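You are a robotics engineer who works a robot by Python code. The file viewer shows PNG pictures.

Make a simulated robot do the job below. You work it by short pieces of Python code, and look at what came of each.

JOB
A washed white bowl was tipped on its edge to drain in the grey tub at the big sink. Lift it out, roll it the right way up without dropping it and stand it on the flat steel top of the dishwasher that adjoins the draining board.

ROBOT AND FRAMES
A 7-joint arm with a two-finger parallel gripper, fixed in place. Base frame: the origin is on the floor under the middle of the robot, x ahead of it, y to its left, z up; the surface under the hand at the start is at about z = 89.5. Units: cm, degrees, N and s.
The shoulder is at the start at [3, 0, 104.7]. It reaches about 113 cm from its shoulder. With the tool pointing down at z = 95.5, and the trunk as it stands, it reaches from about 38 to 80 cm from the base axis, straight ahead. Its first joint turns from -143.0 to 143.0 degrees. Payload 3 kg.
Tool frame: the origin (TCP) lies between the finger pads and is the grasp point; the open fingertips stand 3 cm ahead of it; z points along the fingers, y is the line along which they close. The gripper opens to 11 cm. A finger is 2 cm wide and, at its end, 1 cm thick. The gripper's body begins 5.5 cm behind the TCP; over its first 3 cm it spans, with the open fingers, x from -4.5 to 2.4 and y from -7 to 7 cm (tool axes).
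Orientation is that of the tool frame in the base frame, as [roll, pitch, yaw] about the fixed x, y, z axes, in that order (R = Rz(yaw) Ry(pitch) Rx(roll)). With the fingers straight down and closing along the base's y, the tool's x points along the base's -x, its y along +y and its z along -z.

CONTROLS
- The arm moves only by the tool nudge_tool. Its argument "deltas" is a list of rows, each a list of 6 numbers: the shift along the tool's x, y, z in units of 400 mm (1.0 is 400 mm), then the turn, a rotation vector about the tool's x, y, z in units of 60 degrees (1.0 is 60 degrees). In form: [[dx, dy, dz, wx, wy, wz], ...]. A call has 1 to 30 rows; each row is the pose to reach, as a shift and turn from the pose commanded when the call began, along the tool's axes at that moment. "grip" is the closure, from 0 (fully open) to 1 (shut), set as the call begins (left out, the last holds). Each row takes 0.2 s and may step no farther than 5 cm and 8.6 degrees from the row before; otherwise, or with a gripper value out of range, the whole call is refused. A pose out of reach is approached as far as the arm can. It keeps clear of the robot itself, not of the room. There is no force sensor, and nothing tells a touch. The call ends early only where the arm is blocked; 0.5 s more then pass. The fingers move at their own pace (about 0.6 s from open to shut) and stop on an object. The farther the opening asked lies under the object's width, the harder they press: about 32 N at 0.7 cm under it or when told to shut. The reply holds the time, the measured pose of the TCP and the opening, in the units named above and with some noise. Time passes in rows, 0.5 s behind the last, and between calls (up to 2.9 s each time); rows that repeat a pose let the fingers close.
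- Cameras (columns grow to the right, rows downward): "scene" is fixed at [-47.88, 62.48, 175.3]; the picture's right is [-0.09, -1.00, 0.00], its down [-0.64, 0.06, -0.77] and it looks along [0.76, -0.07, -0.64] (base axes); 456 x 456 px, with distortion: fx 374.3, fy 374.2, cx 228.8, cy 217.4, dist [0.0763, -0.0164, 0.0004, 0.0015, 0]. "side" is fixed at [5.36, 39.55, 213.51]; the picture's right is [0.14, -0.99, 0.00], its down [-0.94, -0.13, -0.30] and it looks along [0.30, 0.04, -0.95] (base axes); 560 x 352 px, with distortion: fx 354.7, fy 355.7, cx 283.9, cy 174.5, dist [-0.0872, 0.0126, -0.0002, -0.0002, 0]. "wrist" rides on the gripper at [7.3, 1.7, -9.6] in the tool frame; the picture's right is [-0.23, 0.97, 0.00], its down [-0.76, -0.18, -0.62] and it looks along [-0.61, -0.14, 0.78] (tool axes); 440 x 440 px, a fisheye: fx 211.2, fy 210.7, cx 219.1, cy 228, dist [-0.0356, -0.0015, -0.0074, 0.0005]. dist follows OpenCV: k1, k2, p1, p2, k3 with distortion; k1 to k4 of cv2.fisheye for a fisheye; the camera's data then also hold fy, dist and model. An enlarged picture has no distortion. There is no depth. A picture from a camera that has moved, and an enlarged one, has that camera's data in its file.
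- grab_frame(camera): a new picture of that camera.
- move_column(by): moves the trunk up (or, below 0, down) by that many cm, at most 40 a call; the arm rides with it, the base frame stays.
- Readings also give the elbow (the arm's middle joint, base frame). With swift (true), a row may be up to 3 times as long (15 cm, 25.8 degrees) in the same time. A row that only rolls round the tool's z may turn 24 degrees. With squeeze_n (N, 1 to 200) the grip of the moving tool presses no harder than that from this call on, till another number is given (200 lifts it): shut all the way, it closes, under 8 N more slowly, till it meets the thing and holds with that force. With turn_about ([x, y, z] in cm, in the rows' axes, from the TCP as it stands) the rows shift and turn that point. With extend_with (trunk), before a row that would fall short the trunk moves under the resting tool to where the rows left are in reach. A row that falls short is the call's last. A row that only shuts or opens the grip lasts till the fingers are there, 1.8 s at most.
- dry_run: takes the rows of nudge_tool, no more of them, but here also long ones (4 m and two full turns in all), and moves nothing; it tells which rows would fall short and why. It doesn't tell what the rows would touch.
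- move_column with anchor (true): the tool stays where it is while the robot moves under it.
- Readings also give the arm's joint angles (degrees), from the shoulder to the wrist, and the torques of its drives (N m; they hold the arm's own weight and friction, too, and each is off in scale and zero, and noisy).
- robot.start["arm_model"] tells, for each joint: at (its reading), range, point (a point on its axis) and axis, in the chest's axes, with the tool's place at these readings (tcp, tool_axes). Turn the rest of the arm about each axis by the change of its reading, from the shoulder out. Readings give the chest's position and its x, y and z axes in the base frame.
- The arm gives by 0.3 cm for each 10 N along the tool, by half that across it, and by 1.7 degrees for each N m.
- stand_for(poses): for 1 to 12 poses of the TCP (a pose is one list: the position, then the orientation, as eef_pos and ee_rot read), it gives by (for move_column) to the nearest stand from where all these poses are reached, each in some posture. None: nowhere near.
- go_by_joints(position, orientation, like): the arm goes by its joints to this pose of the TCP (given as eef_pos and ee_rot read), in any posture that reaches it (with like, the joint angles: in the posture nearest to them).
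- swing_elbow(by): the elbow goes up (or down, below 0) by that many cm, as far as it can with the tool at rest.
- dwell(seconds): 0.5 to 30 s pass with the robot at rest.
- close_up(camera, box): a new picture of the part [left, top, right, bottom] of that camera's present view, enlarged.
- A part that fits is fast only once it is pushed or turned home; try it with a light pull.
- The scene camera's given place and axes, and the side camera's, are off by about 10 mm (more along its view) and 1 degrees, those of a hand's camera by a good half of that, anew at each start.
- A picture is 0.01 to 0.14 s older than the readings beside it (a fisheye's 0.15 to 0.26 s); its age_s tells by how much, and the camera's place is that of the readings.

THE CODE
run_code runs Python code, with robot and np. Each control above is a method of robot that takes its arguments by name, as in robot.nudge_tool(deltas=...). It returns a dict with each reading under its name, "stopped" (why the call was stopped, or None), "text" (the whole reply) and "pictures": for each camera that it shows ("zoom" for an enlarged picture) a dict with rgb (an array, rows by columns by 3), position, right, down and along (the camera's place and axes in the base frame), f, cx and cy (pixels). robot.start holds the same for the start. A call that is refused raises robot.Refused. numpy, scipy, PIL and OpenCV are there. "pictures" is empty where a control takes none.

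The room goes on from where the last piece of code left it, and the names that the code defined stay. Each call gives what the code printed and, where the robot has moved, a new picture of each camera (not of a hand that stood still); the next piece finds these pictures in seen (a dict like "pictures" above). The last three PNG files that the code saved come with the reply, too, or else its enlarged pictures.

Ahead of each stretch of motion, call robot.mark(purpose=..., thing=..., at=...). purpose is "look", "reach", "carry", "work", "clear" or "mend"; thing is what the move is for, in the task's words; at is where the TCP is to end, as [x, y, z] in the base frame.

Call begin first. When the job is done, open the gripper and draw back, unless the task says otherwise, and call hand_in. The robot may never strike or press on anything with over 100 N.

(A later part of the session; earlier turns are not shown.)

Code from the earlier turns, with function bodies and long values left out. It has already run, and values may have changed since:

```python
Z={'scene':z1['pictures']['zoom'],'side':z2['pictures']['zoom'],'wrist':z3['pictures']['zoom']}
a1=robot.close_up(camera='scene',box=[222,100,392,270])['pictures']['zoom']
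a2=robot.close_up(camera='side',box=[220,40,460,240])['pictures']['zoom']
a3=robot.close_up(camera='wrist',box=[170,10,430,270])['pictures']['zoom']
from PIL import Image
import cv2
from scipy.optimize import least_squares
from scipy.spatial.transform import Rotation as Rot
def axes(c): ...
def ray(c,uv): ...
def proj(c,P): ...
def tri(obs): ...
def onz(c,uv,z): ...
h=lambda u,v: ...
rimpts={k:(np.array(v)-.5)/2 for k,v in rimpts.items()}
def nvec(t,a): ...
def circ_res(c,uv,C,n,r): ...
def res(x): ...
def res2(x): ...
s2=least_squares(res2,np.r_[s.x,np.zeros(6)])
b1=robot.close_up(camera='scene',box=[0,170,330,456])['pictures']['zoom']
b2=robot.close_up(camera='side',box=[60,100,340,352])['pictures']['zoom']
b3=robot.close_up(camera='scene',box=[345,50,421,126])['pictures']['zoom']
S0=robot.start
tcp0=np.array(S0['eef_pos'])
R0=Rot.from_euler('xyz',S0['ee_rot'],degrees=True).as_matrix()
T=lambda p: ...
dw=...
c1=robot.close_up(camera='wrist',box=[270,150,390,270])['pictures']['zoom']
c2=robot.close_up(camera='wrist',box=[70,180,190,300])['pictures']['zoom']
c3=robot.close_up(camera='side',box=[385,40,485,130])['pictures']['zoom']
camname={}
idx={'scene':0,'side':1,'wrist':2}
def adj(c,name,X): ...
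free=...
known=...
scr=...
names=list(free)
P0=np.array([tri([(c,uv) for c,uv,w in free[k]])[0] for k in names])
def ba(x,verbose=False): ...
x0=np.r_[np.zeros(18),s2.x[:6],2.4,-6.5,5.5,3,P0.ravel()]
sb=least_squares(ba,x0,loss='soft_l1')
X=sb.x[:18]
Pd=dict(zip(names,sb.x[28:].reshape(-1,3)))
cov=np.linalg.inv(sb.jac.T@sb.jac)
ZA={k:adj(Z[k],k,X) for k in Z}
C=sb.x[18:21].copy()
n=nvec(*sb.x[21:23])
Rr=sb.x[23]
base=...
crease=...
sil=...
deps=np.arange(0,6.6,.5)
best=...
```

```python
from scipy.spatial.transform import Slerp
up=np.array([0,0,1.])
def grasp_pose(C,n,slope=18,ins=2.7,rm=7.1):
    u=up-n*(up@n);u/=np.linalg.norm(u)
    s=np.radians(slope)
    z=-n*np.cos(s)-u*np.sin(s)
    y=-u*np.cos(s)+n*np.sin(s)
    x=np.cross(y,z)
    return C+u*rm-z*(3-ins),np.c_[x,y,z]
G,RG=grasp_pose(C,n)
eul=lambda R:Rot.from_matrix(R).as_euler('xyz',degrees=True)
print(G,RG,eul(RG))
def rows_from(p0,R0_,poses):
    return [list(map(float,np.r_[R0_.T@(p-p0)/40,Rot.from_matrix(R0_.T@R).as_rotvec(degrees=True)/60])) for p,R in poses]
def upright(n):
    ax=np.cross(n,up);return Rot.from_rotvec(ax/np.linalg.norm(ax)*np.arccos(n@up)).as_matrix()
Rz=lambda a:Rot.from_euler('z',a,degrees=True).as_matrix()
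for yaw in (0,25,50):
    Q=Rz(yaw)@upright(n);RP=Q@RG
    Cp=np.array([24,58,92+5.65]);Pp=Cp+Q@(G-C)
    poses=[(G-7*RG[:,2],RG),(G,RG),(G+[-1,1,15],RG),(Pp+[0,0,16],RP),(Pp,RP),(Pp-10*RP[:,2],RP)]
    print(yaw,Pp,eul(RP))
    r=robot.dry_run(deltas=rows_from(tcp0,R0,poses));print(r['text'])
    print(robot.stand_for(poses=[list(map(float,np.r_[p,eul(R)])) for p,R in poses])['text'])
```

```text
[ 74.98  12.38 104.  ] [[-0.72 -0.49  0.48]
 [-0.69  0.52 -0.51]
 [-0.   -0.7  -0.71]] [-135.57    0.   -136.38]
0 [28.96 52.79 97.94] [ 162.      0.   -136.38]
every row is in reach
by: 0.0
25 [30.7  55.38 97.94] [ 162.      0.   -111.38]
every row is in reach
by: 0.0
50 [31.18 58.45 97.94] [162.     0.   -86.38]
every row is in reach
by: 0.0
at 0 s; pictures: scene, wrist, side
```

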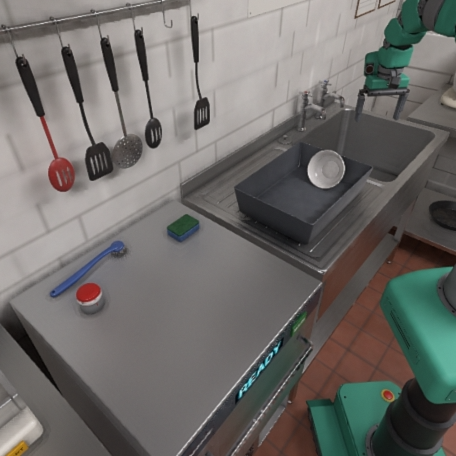

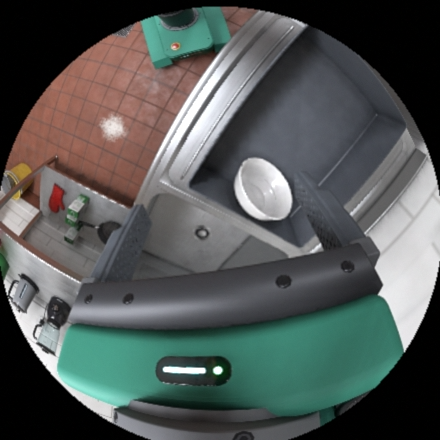

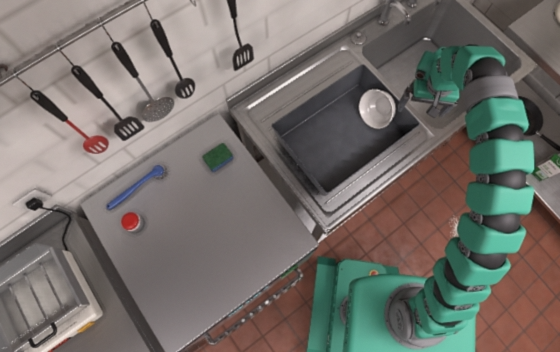

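```python
cmd=[tcp0.copy(),R0.copy()]
def ease(t): return (1-np.cos(np.pi*t))/2
def bez(Ps,t):
    Ps=[np.array(p,float) for p in Ps]
    while len(Ps)>1: Ps=[(1-t)*a+t*b for a,b in zip(Ps[:-1],Ps[1:])]
    return Ps[0]
def slerp(Ra,Rb,t): return Ra@Rot.from_rotvec(Rot.from_matrix(Ra.T@Rb).as_rotvec()*t).as_matrix()
def steps(poses):
    L=[tuple(cmd)]+list(poses)
    return max(np.linalg.norm(b[0]-a[0]) for a,b in zip(L[:-1],L[1:])),max(np.degrees(Rot.from_matrix(a[1].T@b[1]).magnitude()) for a,b in zip(L[:-1],L[1:]))
def go(poses,**kw):
    global last
    r=robot.nudge_tool(deltas=rows_from(cmd[0],cmd[1],poses),**kw)
    cmd[0],cmd[1]=poses[-1][0].copy(),poses[-1][1].copy();last=r
    print(r['text']);print('aim',cmd[0],eul(cmd[1]))
    return r
PG=G-6.5*RG[:,2]
N=13
poses=[(bez([tcp0,PG-7*RG[:,2],PG],ease(i/N)),slerp(R0,RG,ease(i/N))) for i in range(1,N+1)]
print(steps(poses))
robot.mark(purpose='reach',thing='white bowl',at=[float(v) for v in G])
r=go(poses,grip=0.64)
```

```text
(np.float64(3.2963553499947635), np.float64(7.402063985932489))
time: 3.8
eef_pos: [71.78, 15.71, 108.71]
ee_rot: [-135.9, 0.3, -136.3]
opening: 3.92
joint angles: [-5.5, 17.3, -18.7, 15.3, -26.0, 19.3, 7.4]
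joint torques: [-0.62, -24.18, 1.93, -3.29, -1.24, -0.22, 0.14]
elbow: [40.71, 21.39, 138.28]
joints allow a turn about the tool's z of: [160.0, -180.0]
trunk travel left (down, up): [-42.5, 6.5]
chest position: [0.06, 0.16, 112.99]
chest axes: [[1.0, 0.0001, -0.0005], [-0.0001, 1.0, 0.0], [0.0005, 0.0, 1.0]]
aim [ 71.84  15.68 108.65] [-135.57    0.   -136.38]
at 4 s; pictures: scene, wrist, side
```

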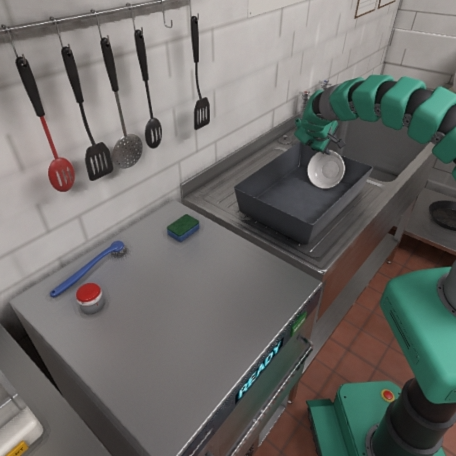

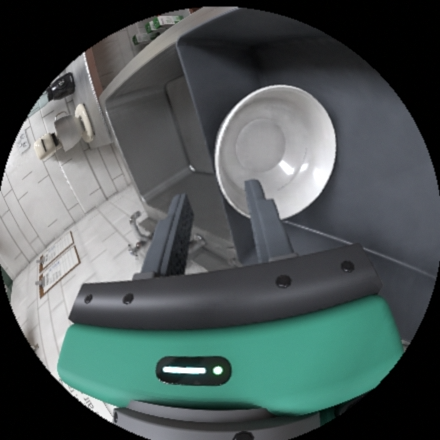

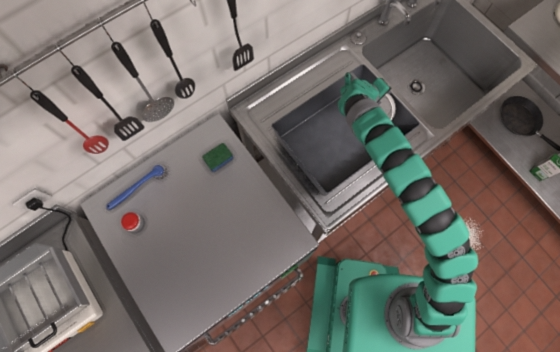

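```python
w1=robot.close_up(camera='wrist',box=[165,70,345,250])['pictures']['zoom']
s1=robot.close_up(camera='scene',box=[284,115,364,195])['pictures']['zoom']
def circle(C,n,r,N=90):
    a=np.cross(n,[1,0,0.3]);a/=np.linalg.norm(a);b=np.cross(n,a);t=np.linspace(0,2*np.pi,N)
    return C+r*(np.cos(t)[:,None]*a+np.sin(t)[:,None]*b)
def overlay(c,name,pts,fn):
    im=cv2.resize(np.ascontiguousarray(c['rgb']),None,fx=2,fy=2,interpolation=cv2.INTER_CUBIC)
    if len(pts):
        for u,v in proj(adj(c,name,X),pts)*2+.5:
            if abs(u)<5e3 and abs(v)<5e3: cv2.circle(im,(int(round(u)),int(round(v))),1,(255,0,0),-1)
    Image.fromarray(im).save(fn)
def meas(r): return np.array(r['eef_pos']),Rot.from_euler('xyz',r['ee_rot'],degrees=True).as_matrix()
p1,R1=meas(last)
tips=np.array([p1+R1@[a,b*last['opening']/2,3] for a in(1,-1) for b in(1,-1)])
pts=np.r_[circle(C,n,Rr),circle(C-5.11*n,n,3.35,40),tips]
overlay(w1,'wrist',pts,'w1.png');overlay(s1,'scene',pts,'s1.png')
```

```text
at 4 s; pictures: w1.png, s1.png
```

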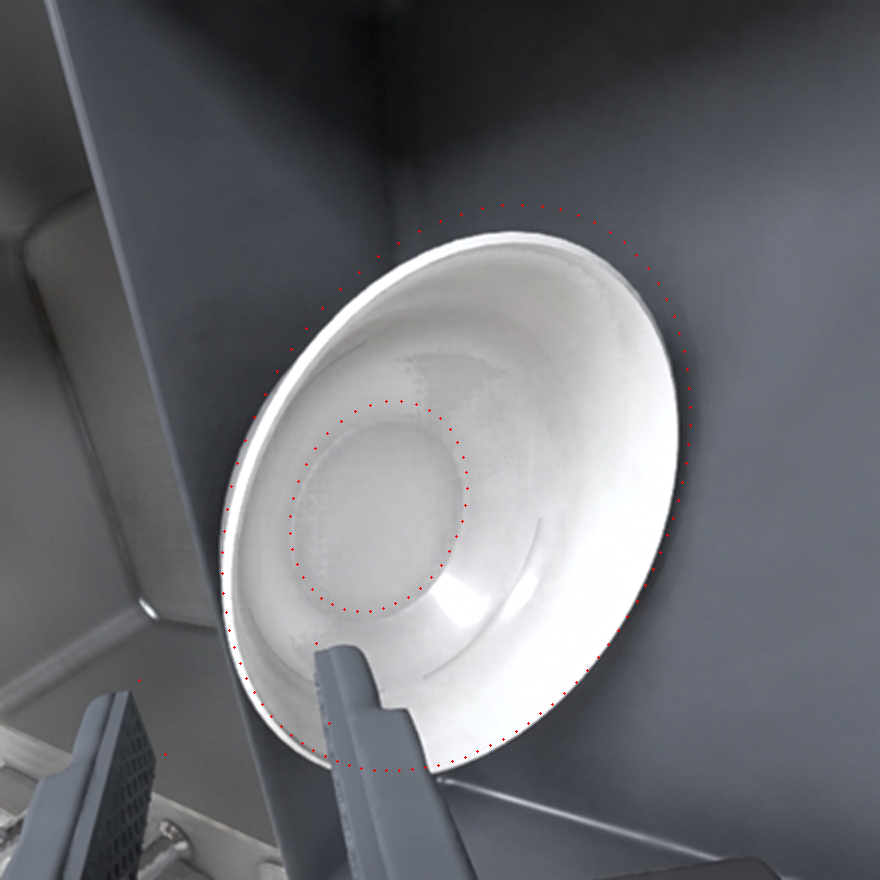

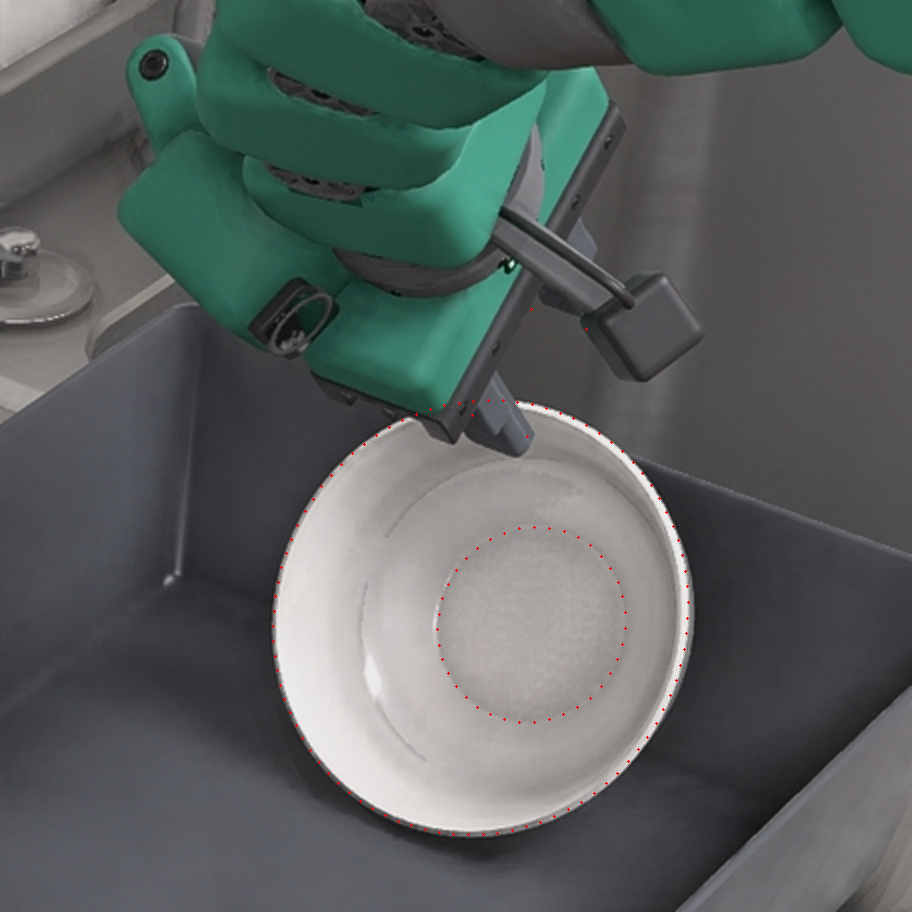

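```python
from scipy.ndimage import map_coordinates,gaussian_filter
def refine_edge(c,pts,ctr,span=5):
    g=gaussian_filter(c['rgb'].astype(float).mean(2),.7);out=[]
    el=cv2.fitEllipse(np.array(pts,np.float32));(ex,ey),(A_,B_),an=el;an=np.radians(an);Rm=np.array([[np.cos(an),-np.sin(an)],[np.sin(an),np.cos(an)]])
    for p in pts:
        q=Rm.T@(p-[ex,ey]);d=Rm@(q/np.array([A_,B_])**2);d/=np.linalg.norm(d)
        t=np.arange(-span,span,.1);L=p+t[:,None]*d
        v=map_coordinates(g,[L[:,1],L[:,0]],order=3);k=np.argmin(np.gradient(v));out.append(L[k])
    return np.array(out)
wr=(np.array([(515,232),(460,240),(400,265),(340,313),(290,370),(224,600),(235,670),(265,722),(320,764),(450,771),(520,738),(580,685),(635,607),(668,525),(679,440),(668,355),(630,283),(575,243)])-.5)/2
wr2=refine_edge(w1,wr,None,3);print(((wr2-wr)*2).T)
wbase=(np.array([(390,422),(430,428),(460,470),(463,520),(440,575),(405,607),(360,620),(300,560),(300,500),(335,445)])-.5)/2
wcre=(np.array([(541,520),(533,565),(500,617),(460,655),(425,677)])-.5)/2
camname[id(w1)]='wrist';camname[id(s1)]='scene'
free['fbr'].append((w1,h(442,779),3))
print(w1['position'],p1+R1@[7.3,1.7,-9.6], R1.T@(w1['position']-p1), R0.T@(Z['wrist']['position']-tcp0));print(axes(w1)@R1*100,axes(Z['wrist'])@R0*100)
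free['fbr'].pop()
def ba2(x):
    e=x[-6:];x=x[:-6];X_=x[:18];circ=x[18:24]
    Xw=X_.copy();Xw[12:]+=e
    c=adj(w1,'wrist',Xw);n_=nvec(circ[3],circ[4])
    r=[ba(x),e/np.array([.06,.06,.06,.2,.2,.2]),circ_res(c,wr2,circ[:3],n_,circ[5])/.04]
    r.append((proj(c,x[28:].reshape(-1,3)[names.index('fbr')])[0]-h(442,779))/3)
    for uv,p in((h(315,652),[1,1.96,3]),(h(131,691),[1,-1.96,3]),(h(158,759),[-1,-1.96,3])):
        r.append((proj(c,p1+R1@p)[0]-uv)/1.5)
    return np.concatenate(r)
sb2=least_squares(ba2,np.r_[sb.x,np.zeros(6)],loss='soft_l1')
print(sb2.x[:18].reshape(3,6),sb2.x[-6:]);print('circ',sb2.x[18:24]);print(sb2.fun[-32:],sb.cost,sb2.cost)
for k,p in zip(names,sb2.x[28:-6].reshape(-1,3)): print(k,p)
C2=sb2.x[18:21].copy();n2=nvec(*sb2.x[21:23]);Rr2=sb2.x[23]
G2,RG2=grasp_pose(C2,n2,rm=Rr2-.15);print(G2,eul(RG2),RG.T@(G2-G))
```

```text
[[ 0.01 -0.27 -0.2  -1.25 -0.66 -2.2   1.5   0.32 -0.27 -0.84 -2.37 -2.82 -3.17 -3.47 -1.4  -2.1  -0.45 -0.31]
 [-0.6  -0.96 -0.35 -1.29 -0.45  0.15 -0.54 -0.25  0.54 -2.67 -3.47 -2.55 -1.7  -0.96 -0.03  0.66  0.4   0.74]]
[ 61.13  16.39 114.46] [ 61.02  16.36 114.38] [ 7.2   1.61 -9.62] [ 7.29  1.74 -9.43]
[[-22.4   97.45   0.15]
 [-76.23 -17.43 -62.34]
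 [-60.72 -14.07  78.19]] [[-22.59  97.42  -0.22]
 [-76.12 -17.8  -62.37]
 [-60.79 -13.92  78.16]]
[[ 0.18  0.52  0.58  0.74 -0.44 -0.36]
 [ 0.49  0.84  0.37  0.84 -0.1  -0.4 ]
 [ 0.04  0.24 -0.21  0.41 -0.06 -0.17]] [ 0.03 -0.07 -0.03  0.4   0.2  -0.03]
circ [ 73.15  14.7   97.27  62.5  133.84   7.3 ]
[ 0.52 -1.17 -0.56  1.98  1.01 -0.15  0.06 -0.14 -0.18 -0.36 -0.06 -0.09 -0.15  0.28  0.12 -0.59 -0.06  0.22  0.36 -0.05 -0.17 -1.    0.39  0.17
 -0.09  0.17 -1.09 -0.17  1.46 -1.09  1.12  0.68] 23.8392768219285 31.44844705631744
bl [ 59.4   51.25 100.61]
fl [ 37.22  29.46 100.71]
fr [ 67.72  -0.7  100.64]
br [ 89.7   21.04 100.69]
fbr [87.17 21.07 90.59]
plug [107.07  23.14  94.14]
rib1 [36.75 28.79 89.58]
rib2 [70.62 -4.81 89.56]
rib3 [62.37 53.7  89.65]
dwbr [65.86 73.23 91.76]
dwfr [22.03 29.86 91.75]
dwbl [ 23.11 115.73  91.74]
dwred [19.35 93.17 97.42]
dwhole [ 23.73 104.37  93.17]
dwsp [47.25 69.25 94.93]
[ 75.29  12.47 103.83] [-135.5     0.   -136.16] [-0.29  0.01  0.24]
at 4 s; pictures: none, as the robot has not moved
```

```python
X=sb2.x[:18].copy();C,n,Rr=C2,n2,Rr2;G,RG=G2,RG2
pa,Ra=cmd[0].copy(),cmd[1].copy()
N=5
poses=[(bez([pa,G-3.5*RG[:,2],G],ease(i/N)),slerp(Ra,RG,ease(i/N))) for i in range(1,N+1)]
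print(steps(poses))
robot.mark(purpose='reach',thing='white bowl',at=[float(v) for v in G])
r=go(poses)
w2=robot.close_up(camera='wrist',box=[140,70,350,280])['pictures']['zoom']
s2_=robot.close_up(camera='scene',box=[284,115,364,195])['pictures']['zoom']
p2,R2=meas(last)
tips=np.array([p2+R2@[a,b*last['opening']/2,3] for a in(1,-1) for b in(1,-1)])
pts=np.r_[circle(C,n,Rr),circle(C-5.11*n,n,3.35,40),tips]
overlay(w2,'wrist',pts,'w1.png');overlay(s2_,'scene',pts,'s1.png')
```

```text
(np.float64(2.0831238636982516), np.float64(0.07213344077469289))
time: 5.2
eef_pos: [75.28, 12.41, 103.76]
ee_rot: [-135.9, 0.2, -136.3]
opening: 3.92
joint angles: [-0.4, 20.0, -19.0, 13.8, -31.3, 18.8, 8.8]
joint torques: [-0.46, -25.8, 1.26, -4.46, -1.19, 0.04, 0.19]
elbow: [44.92, 18.82, 134.38]
joints allow a turn about the tool's z of: [160.0, -180.0]
trunk travel left (down, up): [-42.5, 6.5]
chest position: [0.07, 0.17, 112.99]
chest axes: [[1.0, 0.0001, -0.0007], [-0.0001, 1.0, -0.0001], [0.0007, 0.0001, 1.0]]
aim [ 75.29  12.47 103.83] [-135.5     0.   -136.16]
at 5 s; pictures: scene, wrist, side, w1.png, s1.png
```

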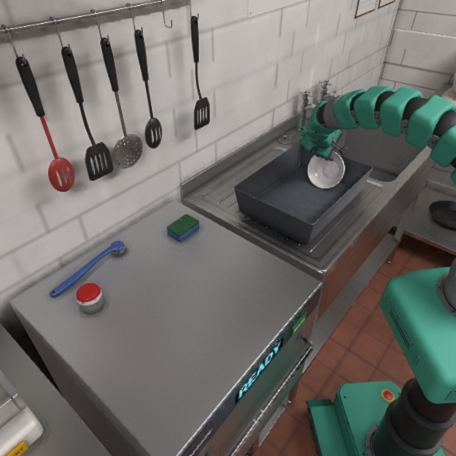

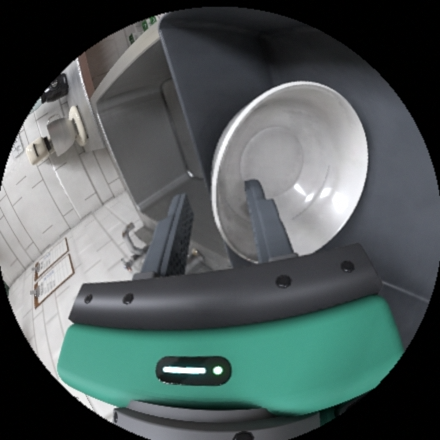

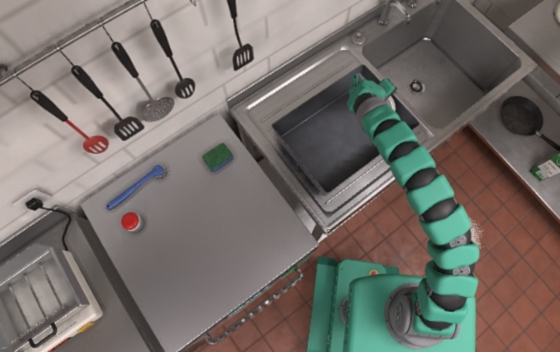

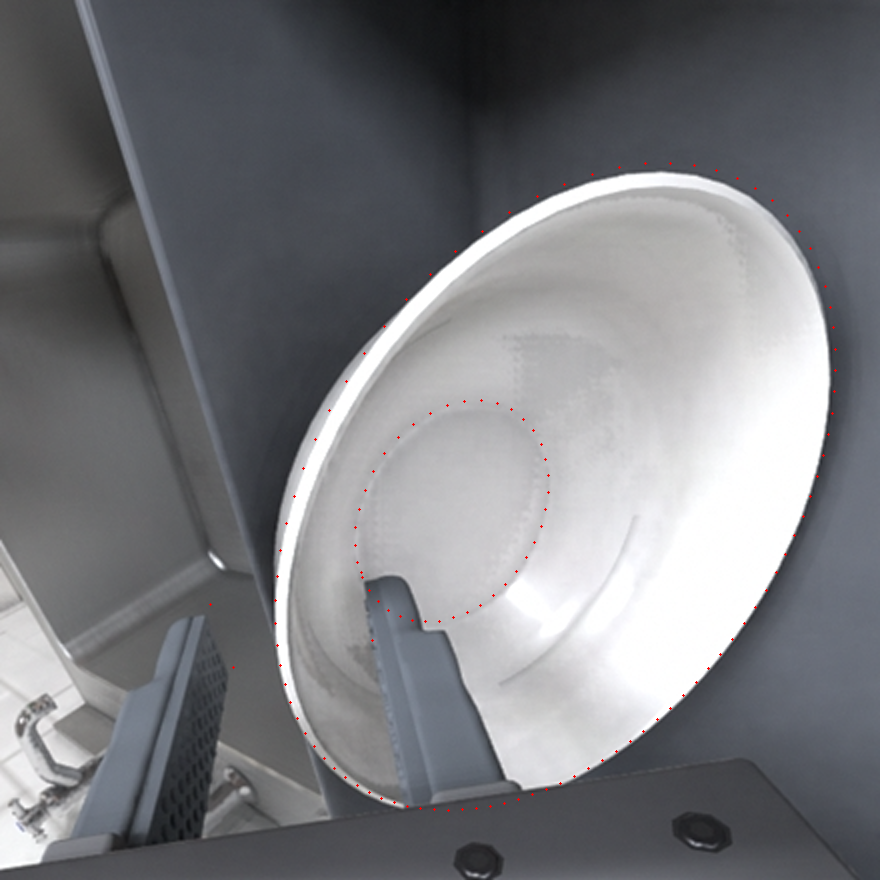

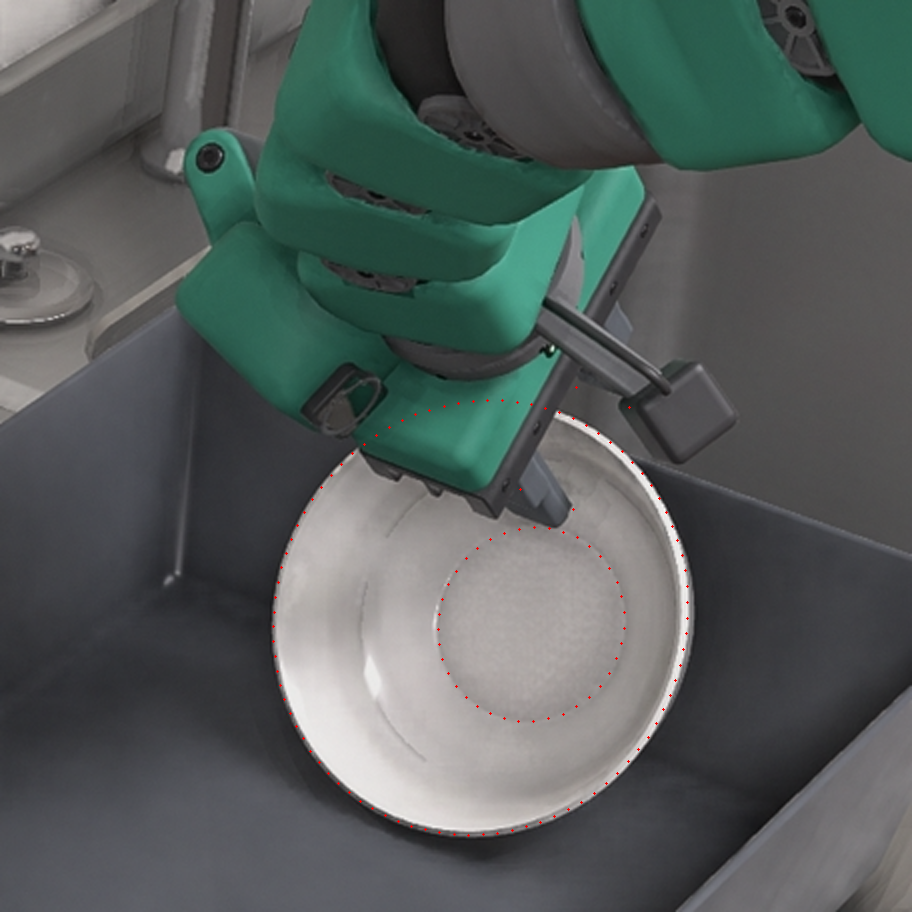

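```python
robot.mark(purpose='reach',thing='white bowl',at=[float(v) for v in G])
r=go([(cmd[0],cmd[1])],grip=1.0)
w3=robot.close_up(camera='wrist',box=[140,70,350,280])['pictures']['zoom']
s3=robot.close_up(camera='scene',box=[284,115,364,195])['pictures']['zoom']
overlay(w3,'wrist',pts[:-4],'w1.png');overlay(s3,'scene',pts[:-4],'s1.png')
```

```text
time: 5.9
eef_pos: [75.15, 12.62, 103.81]
ee_rot: [-136.0, 0.0, -136.2]
opening: 0.36
joint angles: [-0.5, 20.0, -19.0, 13.8, -31.2, 18.8, 8.8]
joint torques: [-0.2, -31.96, 2.78, -7.1, -1.68, 0.25, 0.1]
elbow: [44.92, 18.82, 134.38]
joints allow a turn about the tool's z of: [160.0, -180.0]
trunk travel left (down, up): [-42.5, 6.5]
chest position: [0.09, 0.17, 112.98]
chest axes: [[1.0, 0.0001, -0.0008], [-0.0001, 1.0, -0.0001], [0.0008, 0.0001, 1.0]]
aim [ 75.29  12.47 103.83] [-135.5     0.   -136.16]
at 6 s; pictures: scene, wrist, side, w1.png, s1.png
```

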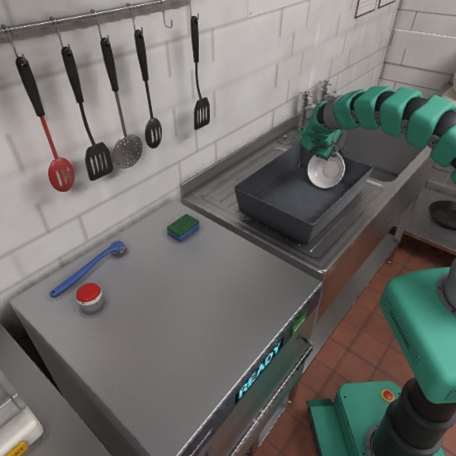

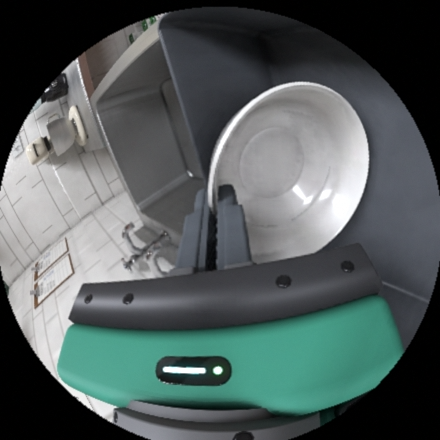

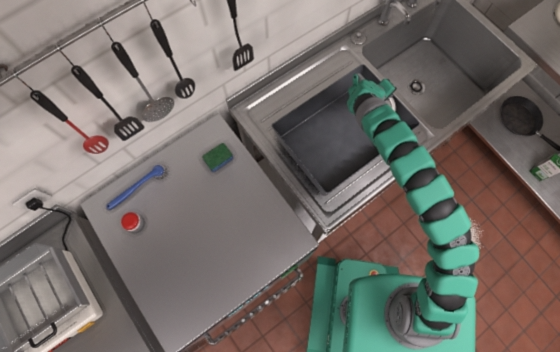

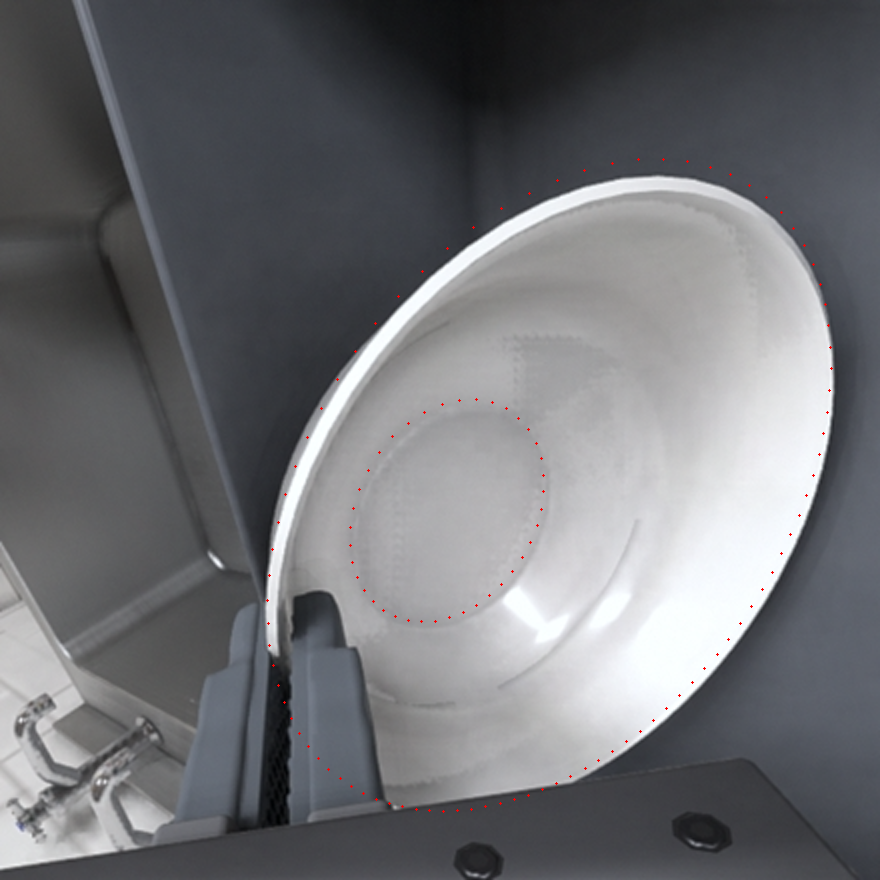

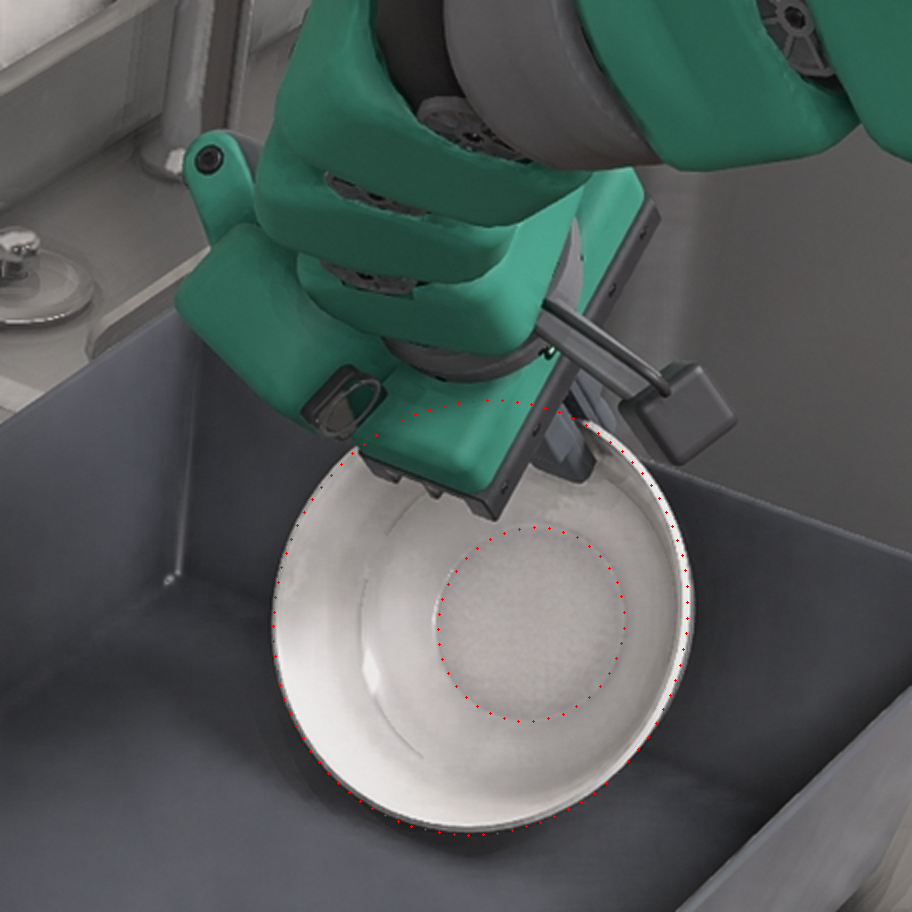

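```python
e=np.array([n[0],n[1],0]);e/=np.linalg.norm(e)
pa,Ra=cmd[0].copy(),cmd[1].copy()
L=pa+4*e+15*up
N=9
poses=[(bez([pa,pa+1.5*e+8*up,L],ease(i/N)),Ra) for i in range(1,N+1)]
print(steps(poses))
robot.mark(purpose='carry',thing='white bowl',at=[float(v) for v in L])
r=go(poses)
w4=robot.close_up(camera='wrist',box=[140,70,350,280])['pictures']['zoom']
p4,R4=meas(last)
Ct=RG.T@(C-G);nt=RG.T@n
cc=p4+R4@Ct;uv=proj(adj(S0['pictures']['scene'],'scene',X),cc)[0]
s4=robot.close_up(camera='scene',box=[int(uv[0]-40),int(uv[1]-40),int(uv[0]+40),int(uv[1]+40)])['pictures']['zoom']
pts=np.r_[circle(cc,R4@nt,Rr),circle(cc-5.11*R4@nt,R4@nt,3.35,40)]
overlay(w4,'wrist',pts,'w1.png');overlay(s4,'scene',pts,'s1.png')
```

```text
(np.float64(2.695744645788619), np.float64(0.0))
time: 8.2
eef_pos: [72.48, 15.58, 118.79]
ee_rot: [-136.0, 0.1, -136.2]
opening: 0.36
joint angles: [-7.1, 15.6, -15.7, 13.2, -24.2, 22.7, -3.2]
joint torques: [-0.33, -31.63, 2.05, -7.96, -1.9, -0.77, 0.11]
elbow: [39.78, 20.28, 144.17]
joints allow a turn about the tool's z of: [170.0, -170.0]
trunk travel left (down, up): [-42.5, 6.5]
chest position: [0.1, 0.17, 112.99]
chest axes: [[1.0, 0.0, -0.0009], [0.0, 1.0, -0.0001], [0.0009, 0.0001, 1.0]]
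aim [ 72.52  15.35 118.83] [-135.5     0.   -136.16]
at 8 s; pictures: scene, wrist, side, w1.png, s1.png
```

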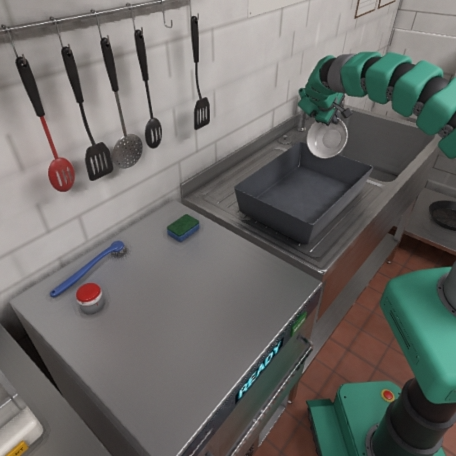

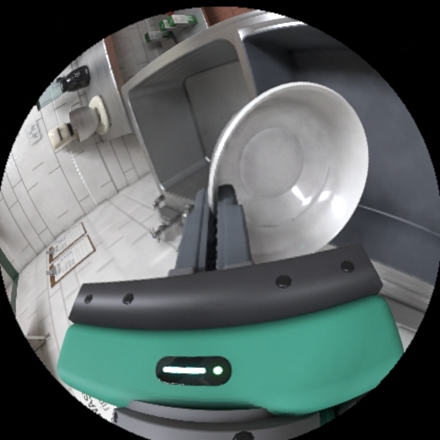

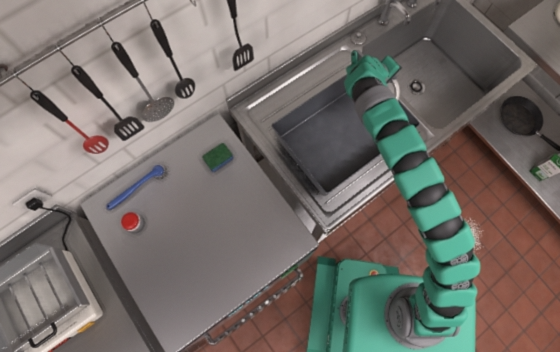

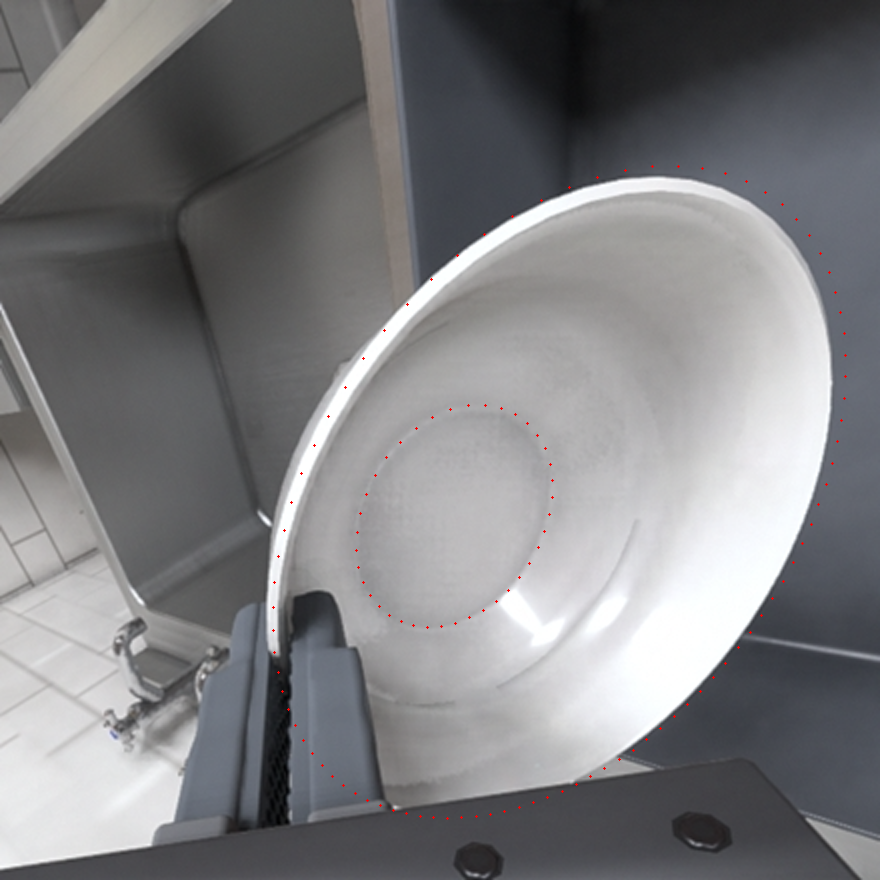

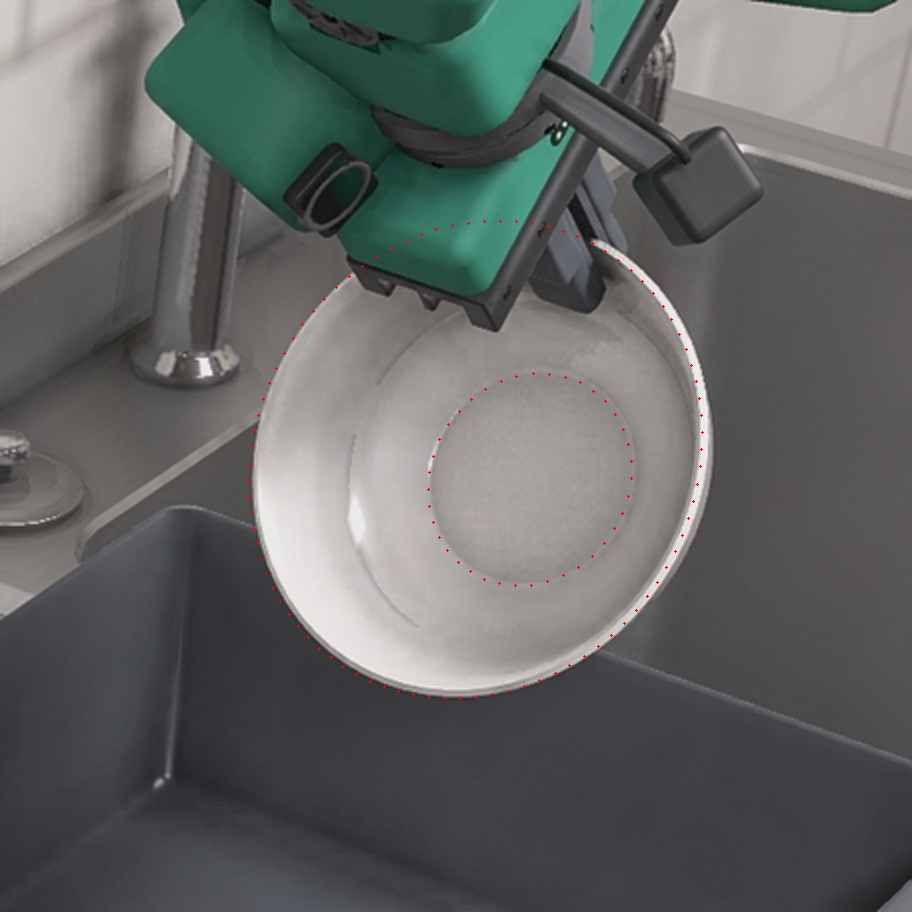

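```python
pa,Ra=cmd[0].copy(),cmd[1].copy()
ZD=91.75;HB=5.7
Q=Rz(25)@upright(n);RP=Q@RG
Cp=np.array([24,59,ZD+HB]);Pp=Cp-RP@Ct
H=Pp+3.5*up
N=24
ax=Rot.from_matrix(upright(n)).as_rotvec()
def ori(t):
    return Rz(25*ease(t))@Rot.from_rotvec(ax*ease(min(1,t/0.72))).as_matrix()@Ra
poses=[(bez([pa,pa+[-17,17,0],H+[1,-1,19],H],ease(i/N)),ori(i/N)) for i in range(1,N+1)]
print(steps(poses),H)
Pd=dict(zip(names,sb2.x[28:-6].reshape(-1,3)))
tubrim=np.concatenate([np.linspace(Pd[a],Pd[b],60) for a,b in(('bl','fl'),('fl','fr'),('fr','br'),('br','bl'))])
bowl_t=np.concatenate([circle(Ct-d*nt,nt,r_,40) for d,r_ in((0,7.3),(3.4,6.2),(4.6,5.2),(5.9,3.8),(5.9,1.5))])
for p,R in poses:
    B=p+bowl_t@R.T
    print(p,'tilt %.0f low %.1f tub %.1f sponge %.1f'%(np.degrees(np.arccos(min(1,(R@nt)[2]))),B[:,2].min(),np.linalg.norm(B[:,None]-tubrim[None],axis=2).min(),np.linalg.norm(B-Pd['dwsp'],axis=1).min()))
print(robot.dry_run(deltas=rows_from(pa,Ra,poses+[(Pp,RP),(Pp-12*RP[:,2],RP)]))['text'])
```

```text
(np.float64(4.778949988527634), np.float64(5.858420857192404)) [ 30.75  56.39 101.24]
[ 72.31  15.57 118.83] tilt 62 low 105.2 tub 9.8 sponge 53.6
[ 71.65  16.23 118.83] tilt 60 low 105.3 tub 10.8 sponge 52.5
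[ 70.56  17.32 118.83] tilt 58 low 105.5 tub 12.0 sponge 50.6
[ 69.03  18.84 118.84] tilt 55 low 105.7 tub 12.1 sponge 48.2
[ 67.07  20.78 118.85] tilt 50 low 106.1 tub 12.2 sponge 45.2
[ 64.71  23.12 118.85] tilt 46 low 106.5 tub 12.4 sponge 41.8
[ 61.99  25.81 118.83] tilt 40 low 107.0 tub 12.5 sponge 38.3
[ 58.97  28.79 118.75] tilt 35 low 107.4 tub 10.1 sponge 34.9
[ 55.72  31.99 118.59] tilt 29 low 107.8 tub 8.1 sponge 31.8
[ 52.34  35.31 118.3 ] tilt 24 low 108.2 tub 7.6 sponge 29.3
[ 48.94  38.64 117.83] tilt 18 low 108.5 tub 9.3 sponge 26.7
[ 45.64  41.87 117.16] tilt 13 low 108.6 tub 10.7 sponge 24.9
[ 42.54  44.89 116.24] tilt 9 low 108.4 tub 13.0 sponge 23.6
[ 39.74  47.62 115.06] tilt 5 low 107.9 tub 15.6 sponge 22.7
[ 37.32  49.99 113.64] tilt 3 low 106.9 tub 17.7 sponge 22.1
[ 35.31  51.94 112.  ] tilt 1 low 105.7 tub 19.6 sponge 21.5
[ 33.73  53.48 110.21] tilt 0 low 104.0 tub 21.0 sponge 20.9
[ 32.56  54.62 108.34] tilt 0 low 102.2 tub 22.0 sponge 20.5
[ 31.76  55.4  106.5 ] tilt 0 low 100.3 tub 22.5 sponge 20.1
[ 31.25  55.9  104.79] tilt 0 low 98.6 tub 22.7 sponge 19.8
[ 30.96  56.18 103.32] tilt 0 low 97.1 tub 22.9 sponge 19.6
[ 30.82  56.32 102.19] tilt 0 low 96.0 tub 23.0 sponge 19.4
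[ 30.77  56.37 101.48] tilt 0 low 95.3 tub 23.0 sponge 19.2
[ 30.75  56.39 101.24] tilt 0 low 95.0 tub 23.0 sponge 19.1
every row is in reach
at 8 s; pictures: scene, wrist, side
```

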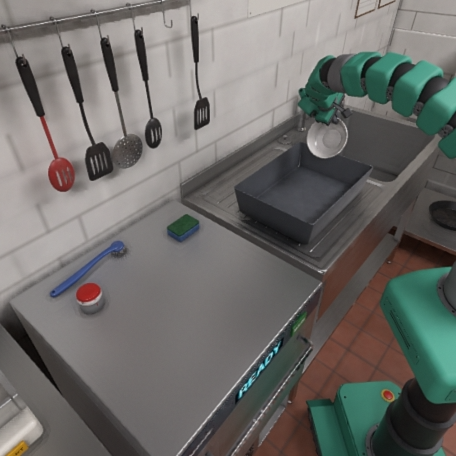

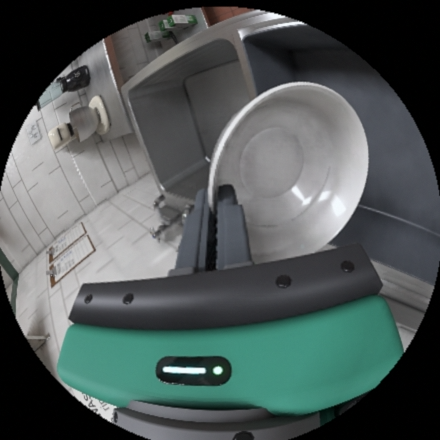

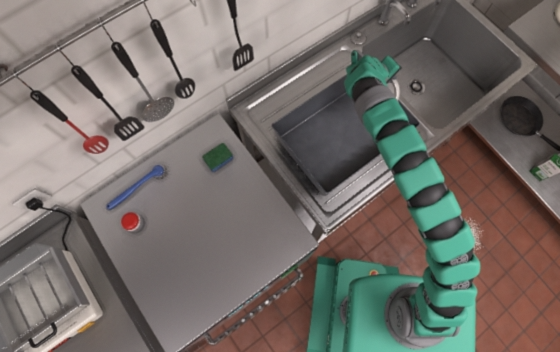

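```python
robot.mark(purpose='carry',thing='white bowl',at=[float(v) for v in Pp])
r=go(poses)
def look(cam,P,half):
    uv=proj(adj(S0['pictures'][cam],cam,X),P)[0]
    return robot.close_up(camera=cam,box=[int(uv[0]-half),int(uv[1]-half),int(uv[0]+half),int(uv[1]+half)])['pictures']['zoom']
p5,R5=meas(last);cc=p5+R5@Ct
w5=robot.close_up(camera='wrist',box=[140,70,350,280])['pictures']['zoom']
s5=look('scene',cc-2*up,48);d5=look('side',cc,36)
pts=np.r_[circle(cc,R5@nt,Rr),circle(cc-5.11*R5@nt,R5@nt,3.35,40)]
overlay(w5,'wrist',pts,'w1.png');overlay(s5,'scene',pts,'s1.png');overlay(d5,'side',pts,'d1.png')
```

```text
time: 13.3
eef_pos: [30.66, 56.34, 101.53]
ee_rot: [162.1, 0.2, -111.2]
opening: 0.36
joint angles: [-53.3, 18.2, -2.5, 16.4, 22.7, 21.7, -22.2]
joint torques: [-0.2, -32.12, -0.07, -7.03, 0.79, 0.2, 0.1]
elbow: [27.91, 37.69, 139.56]
joints allow a turn about the tool's z of: [190.0, -150.0]
trunk travel left (down, up): [-42.5, 6.5]
chest position: [0.06, 0.19, 112.99]
chest axes: [[1.0, 0.0, -0.0005], [0.0, 1.0, -0.0003], [0.0005, 0.0003, 1.0]]
aim [ 30.75  56.39 101.24] [ 162.      0.   -111.16]
at 13 s; pictures: scene, wrist, side, w1.png, s1.png, d1.png
```

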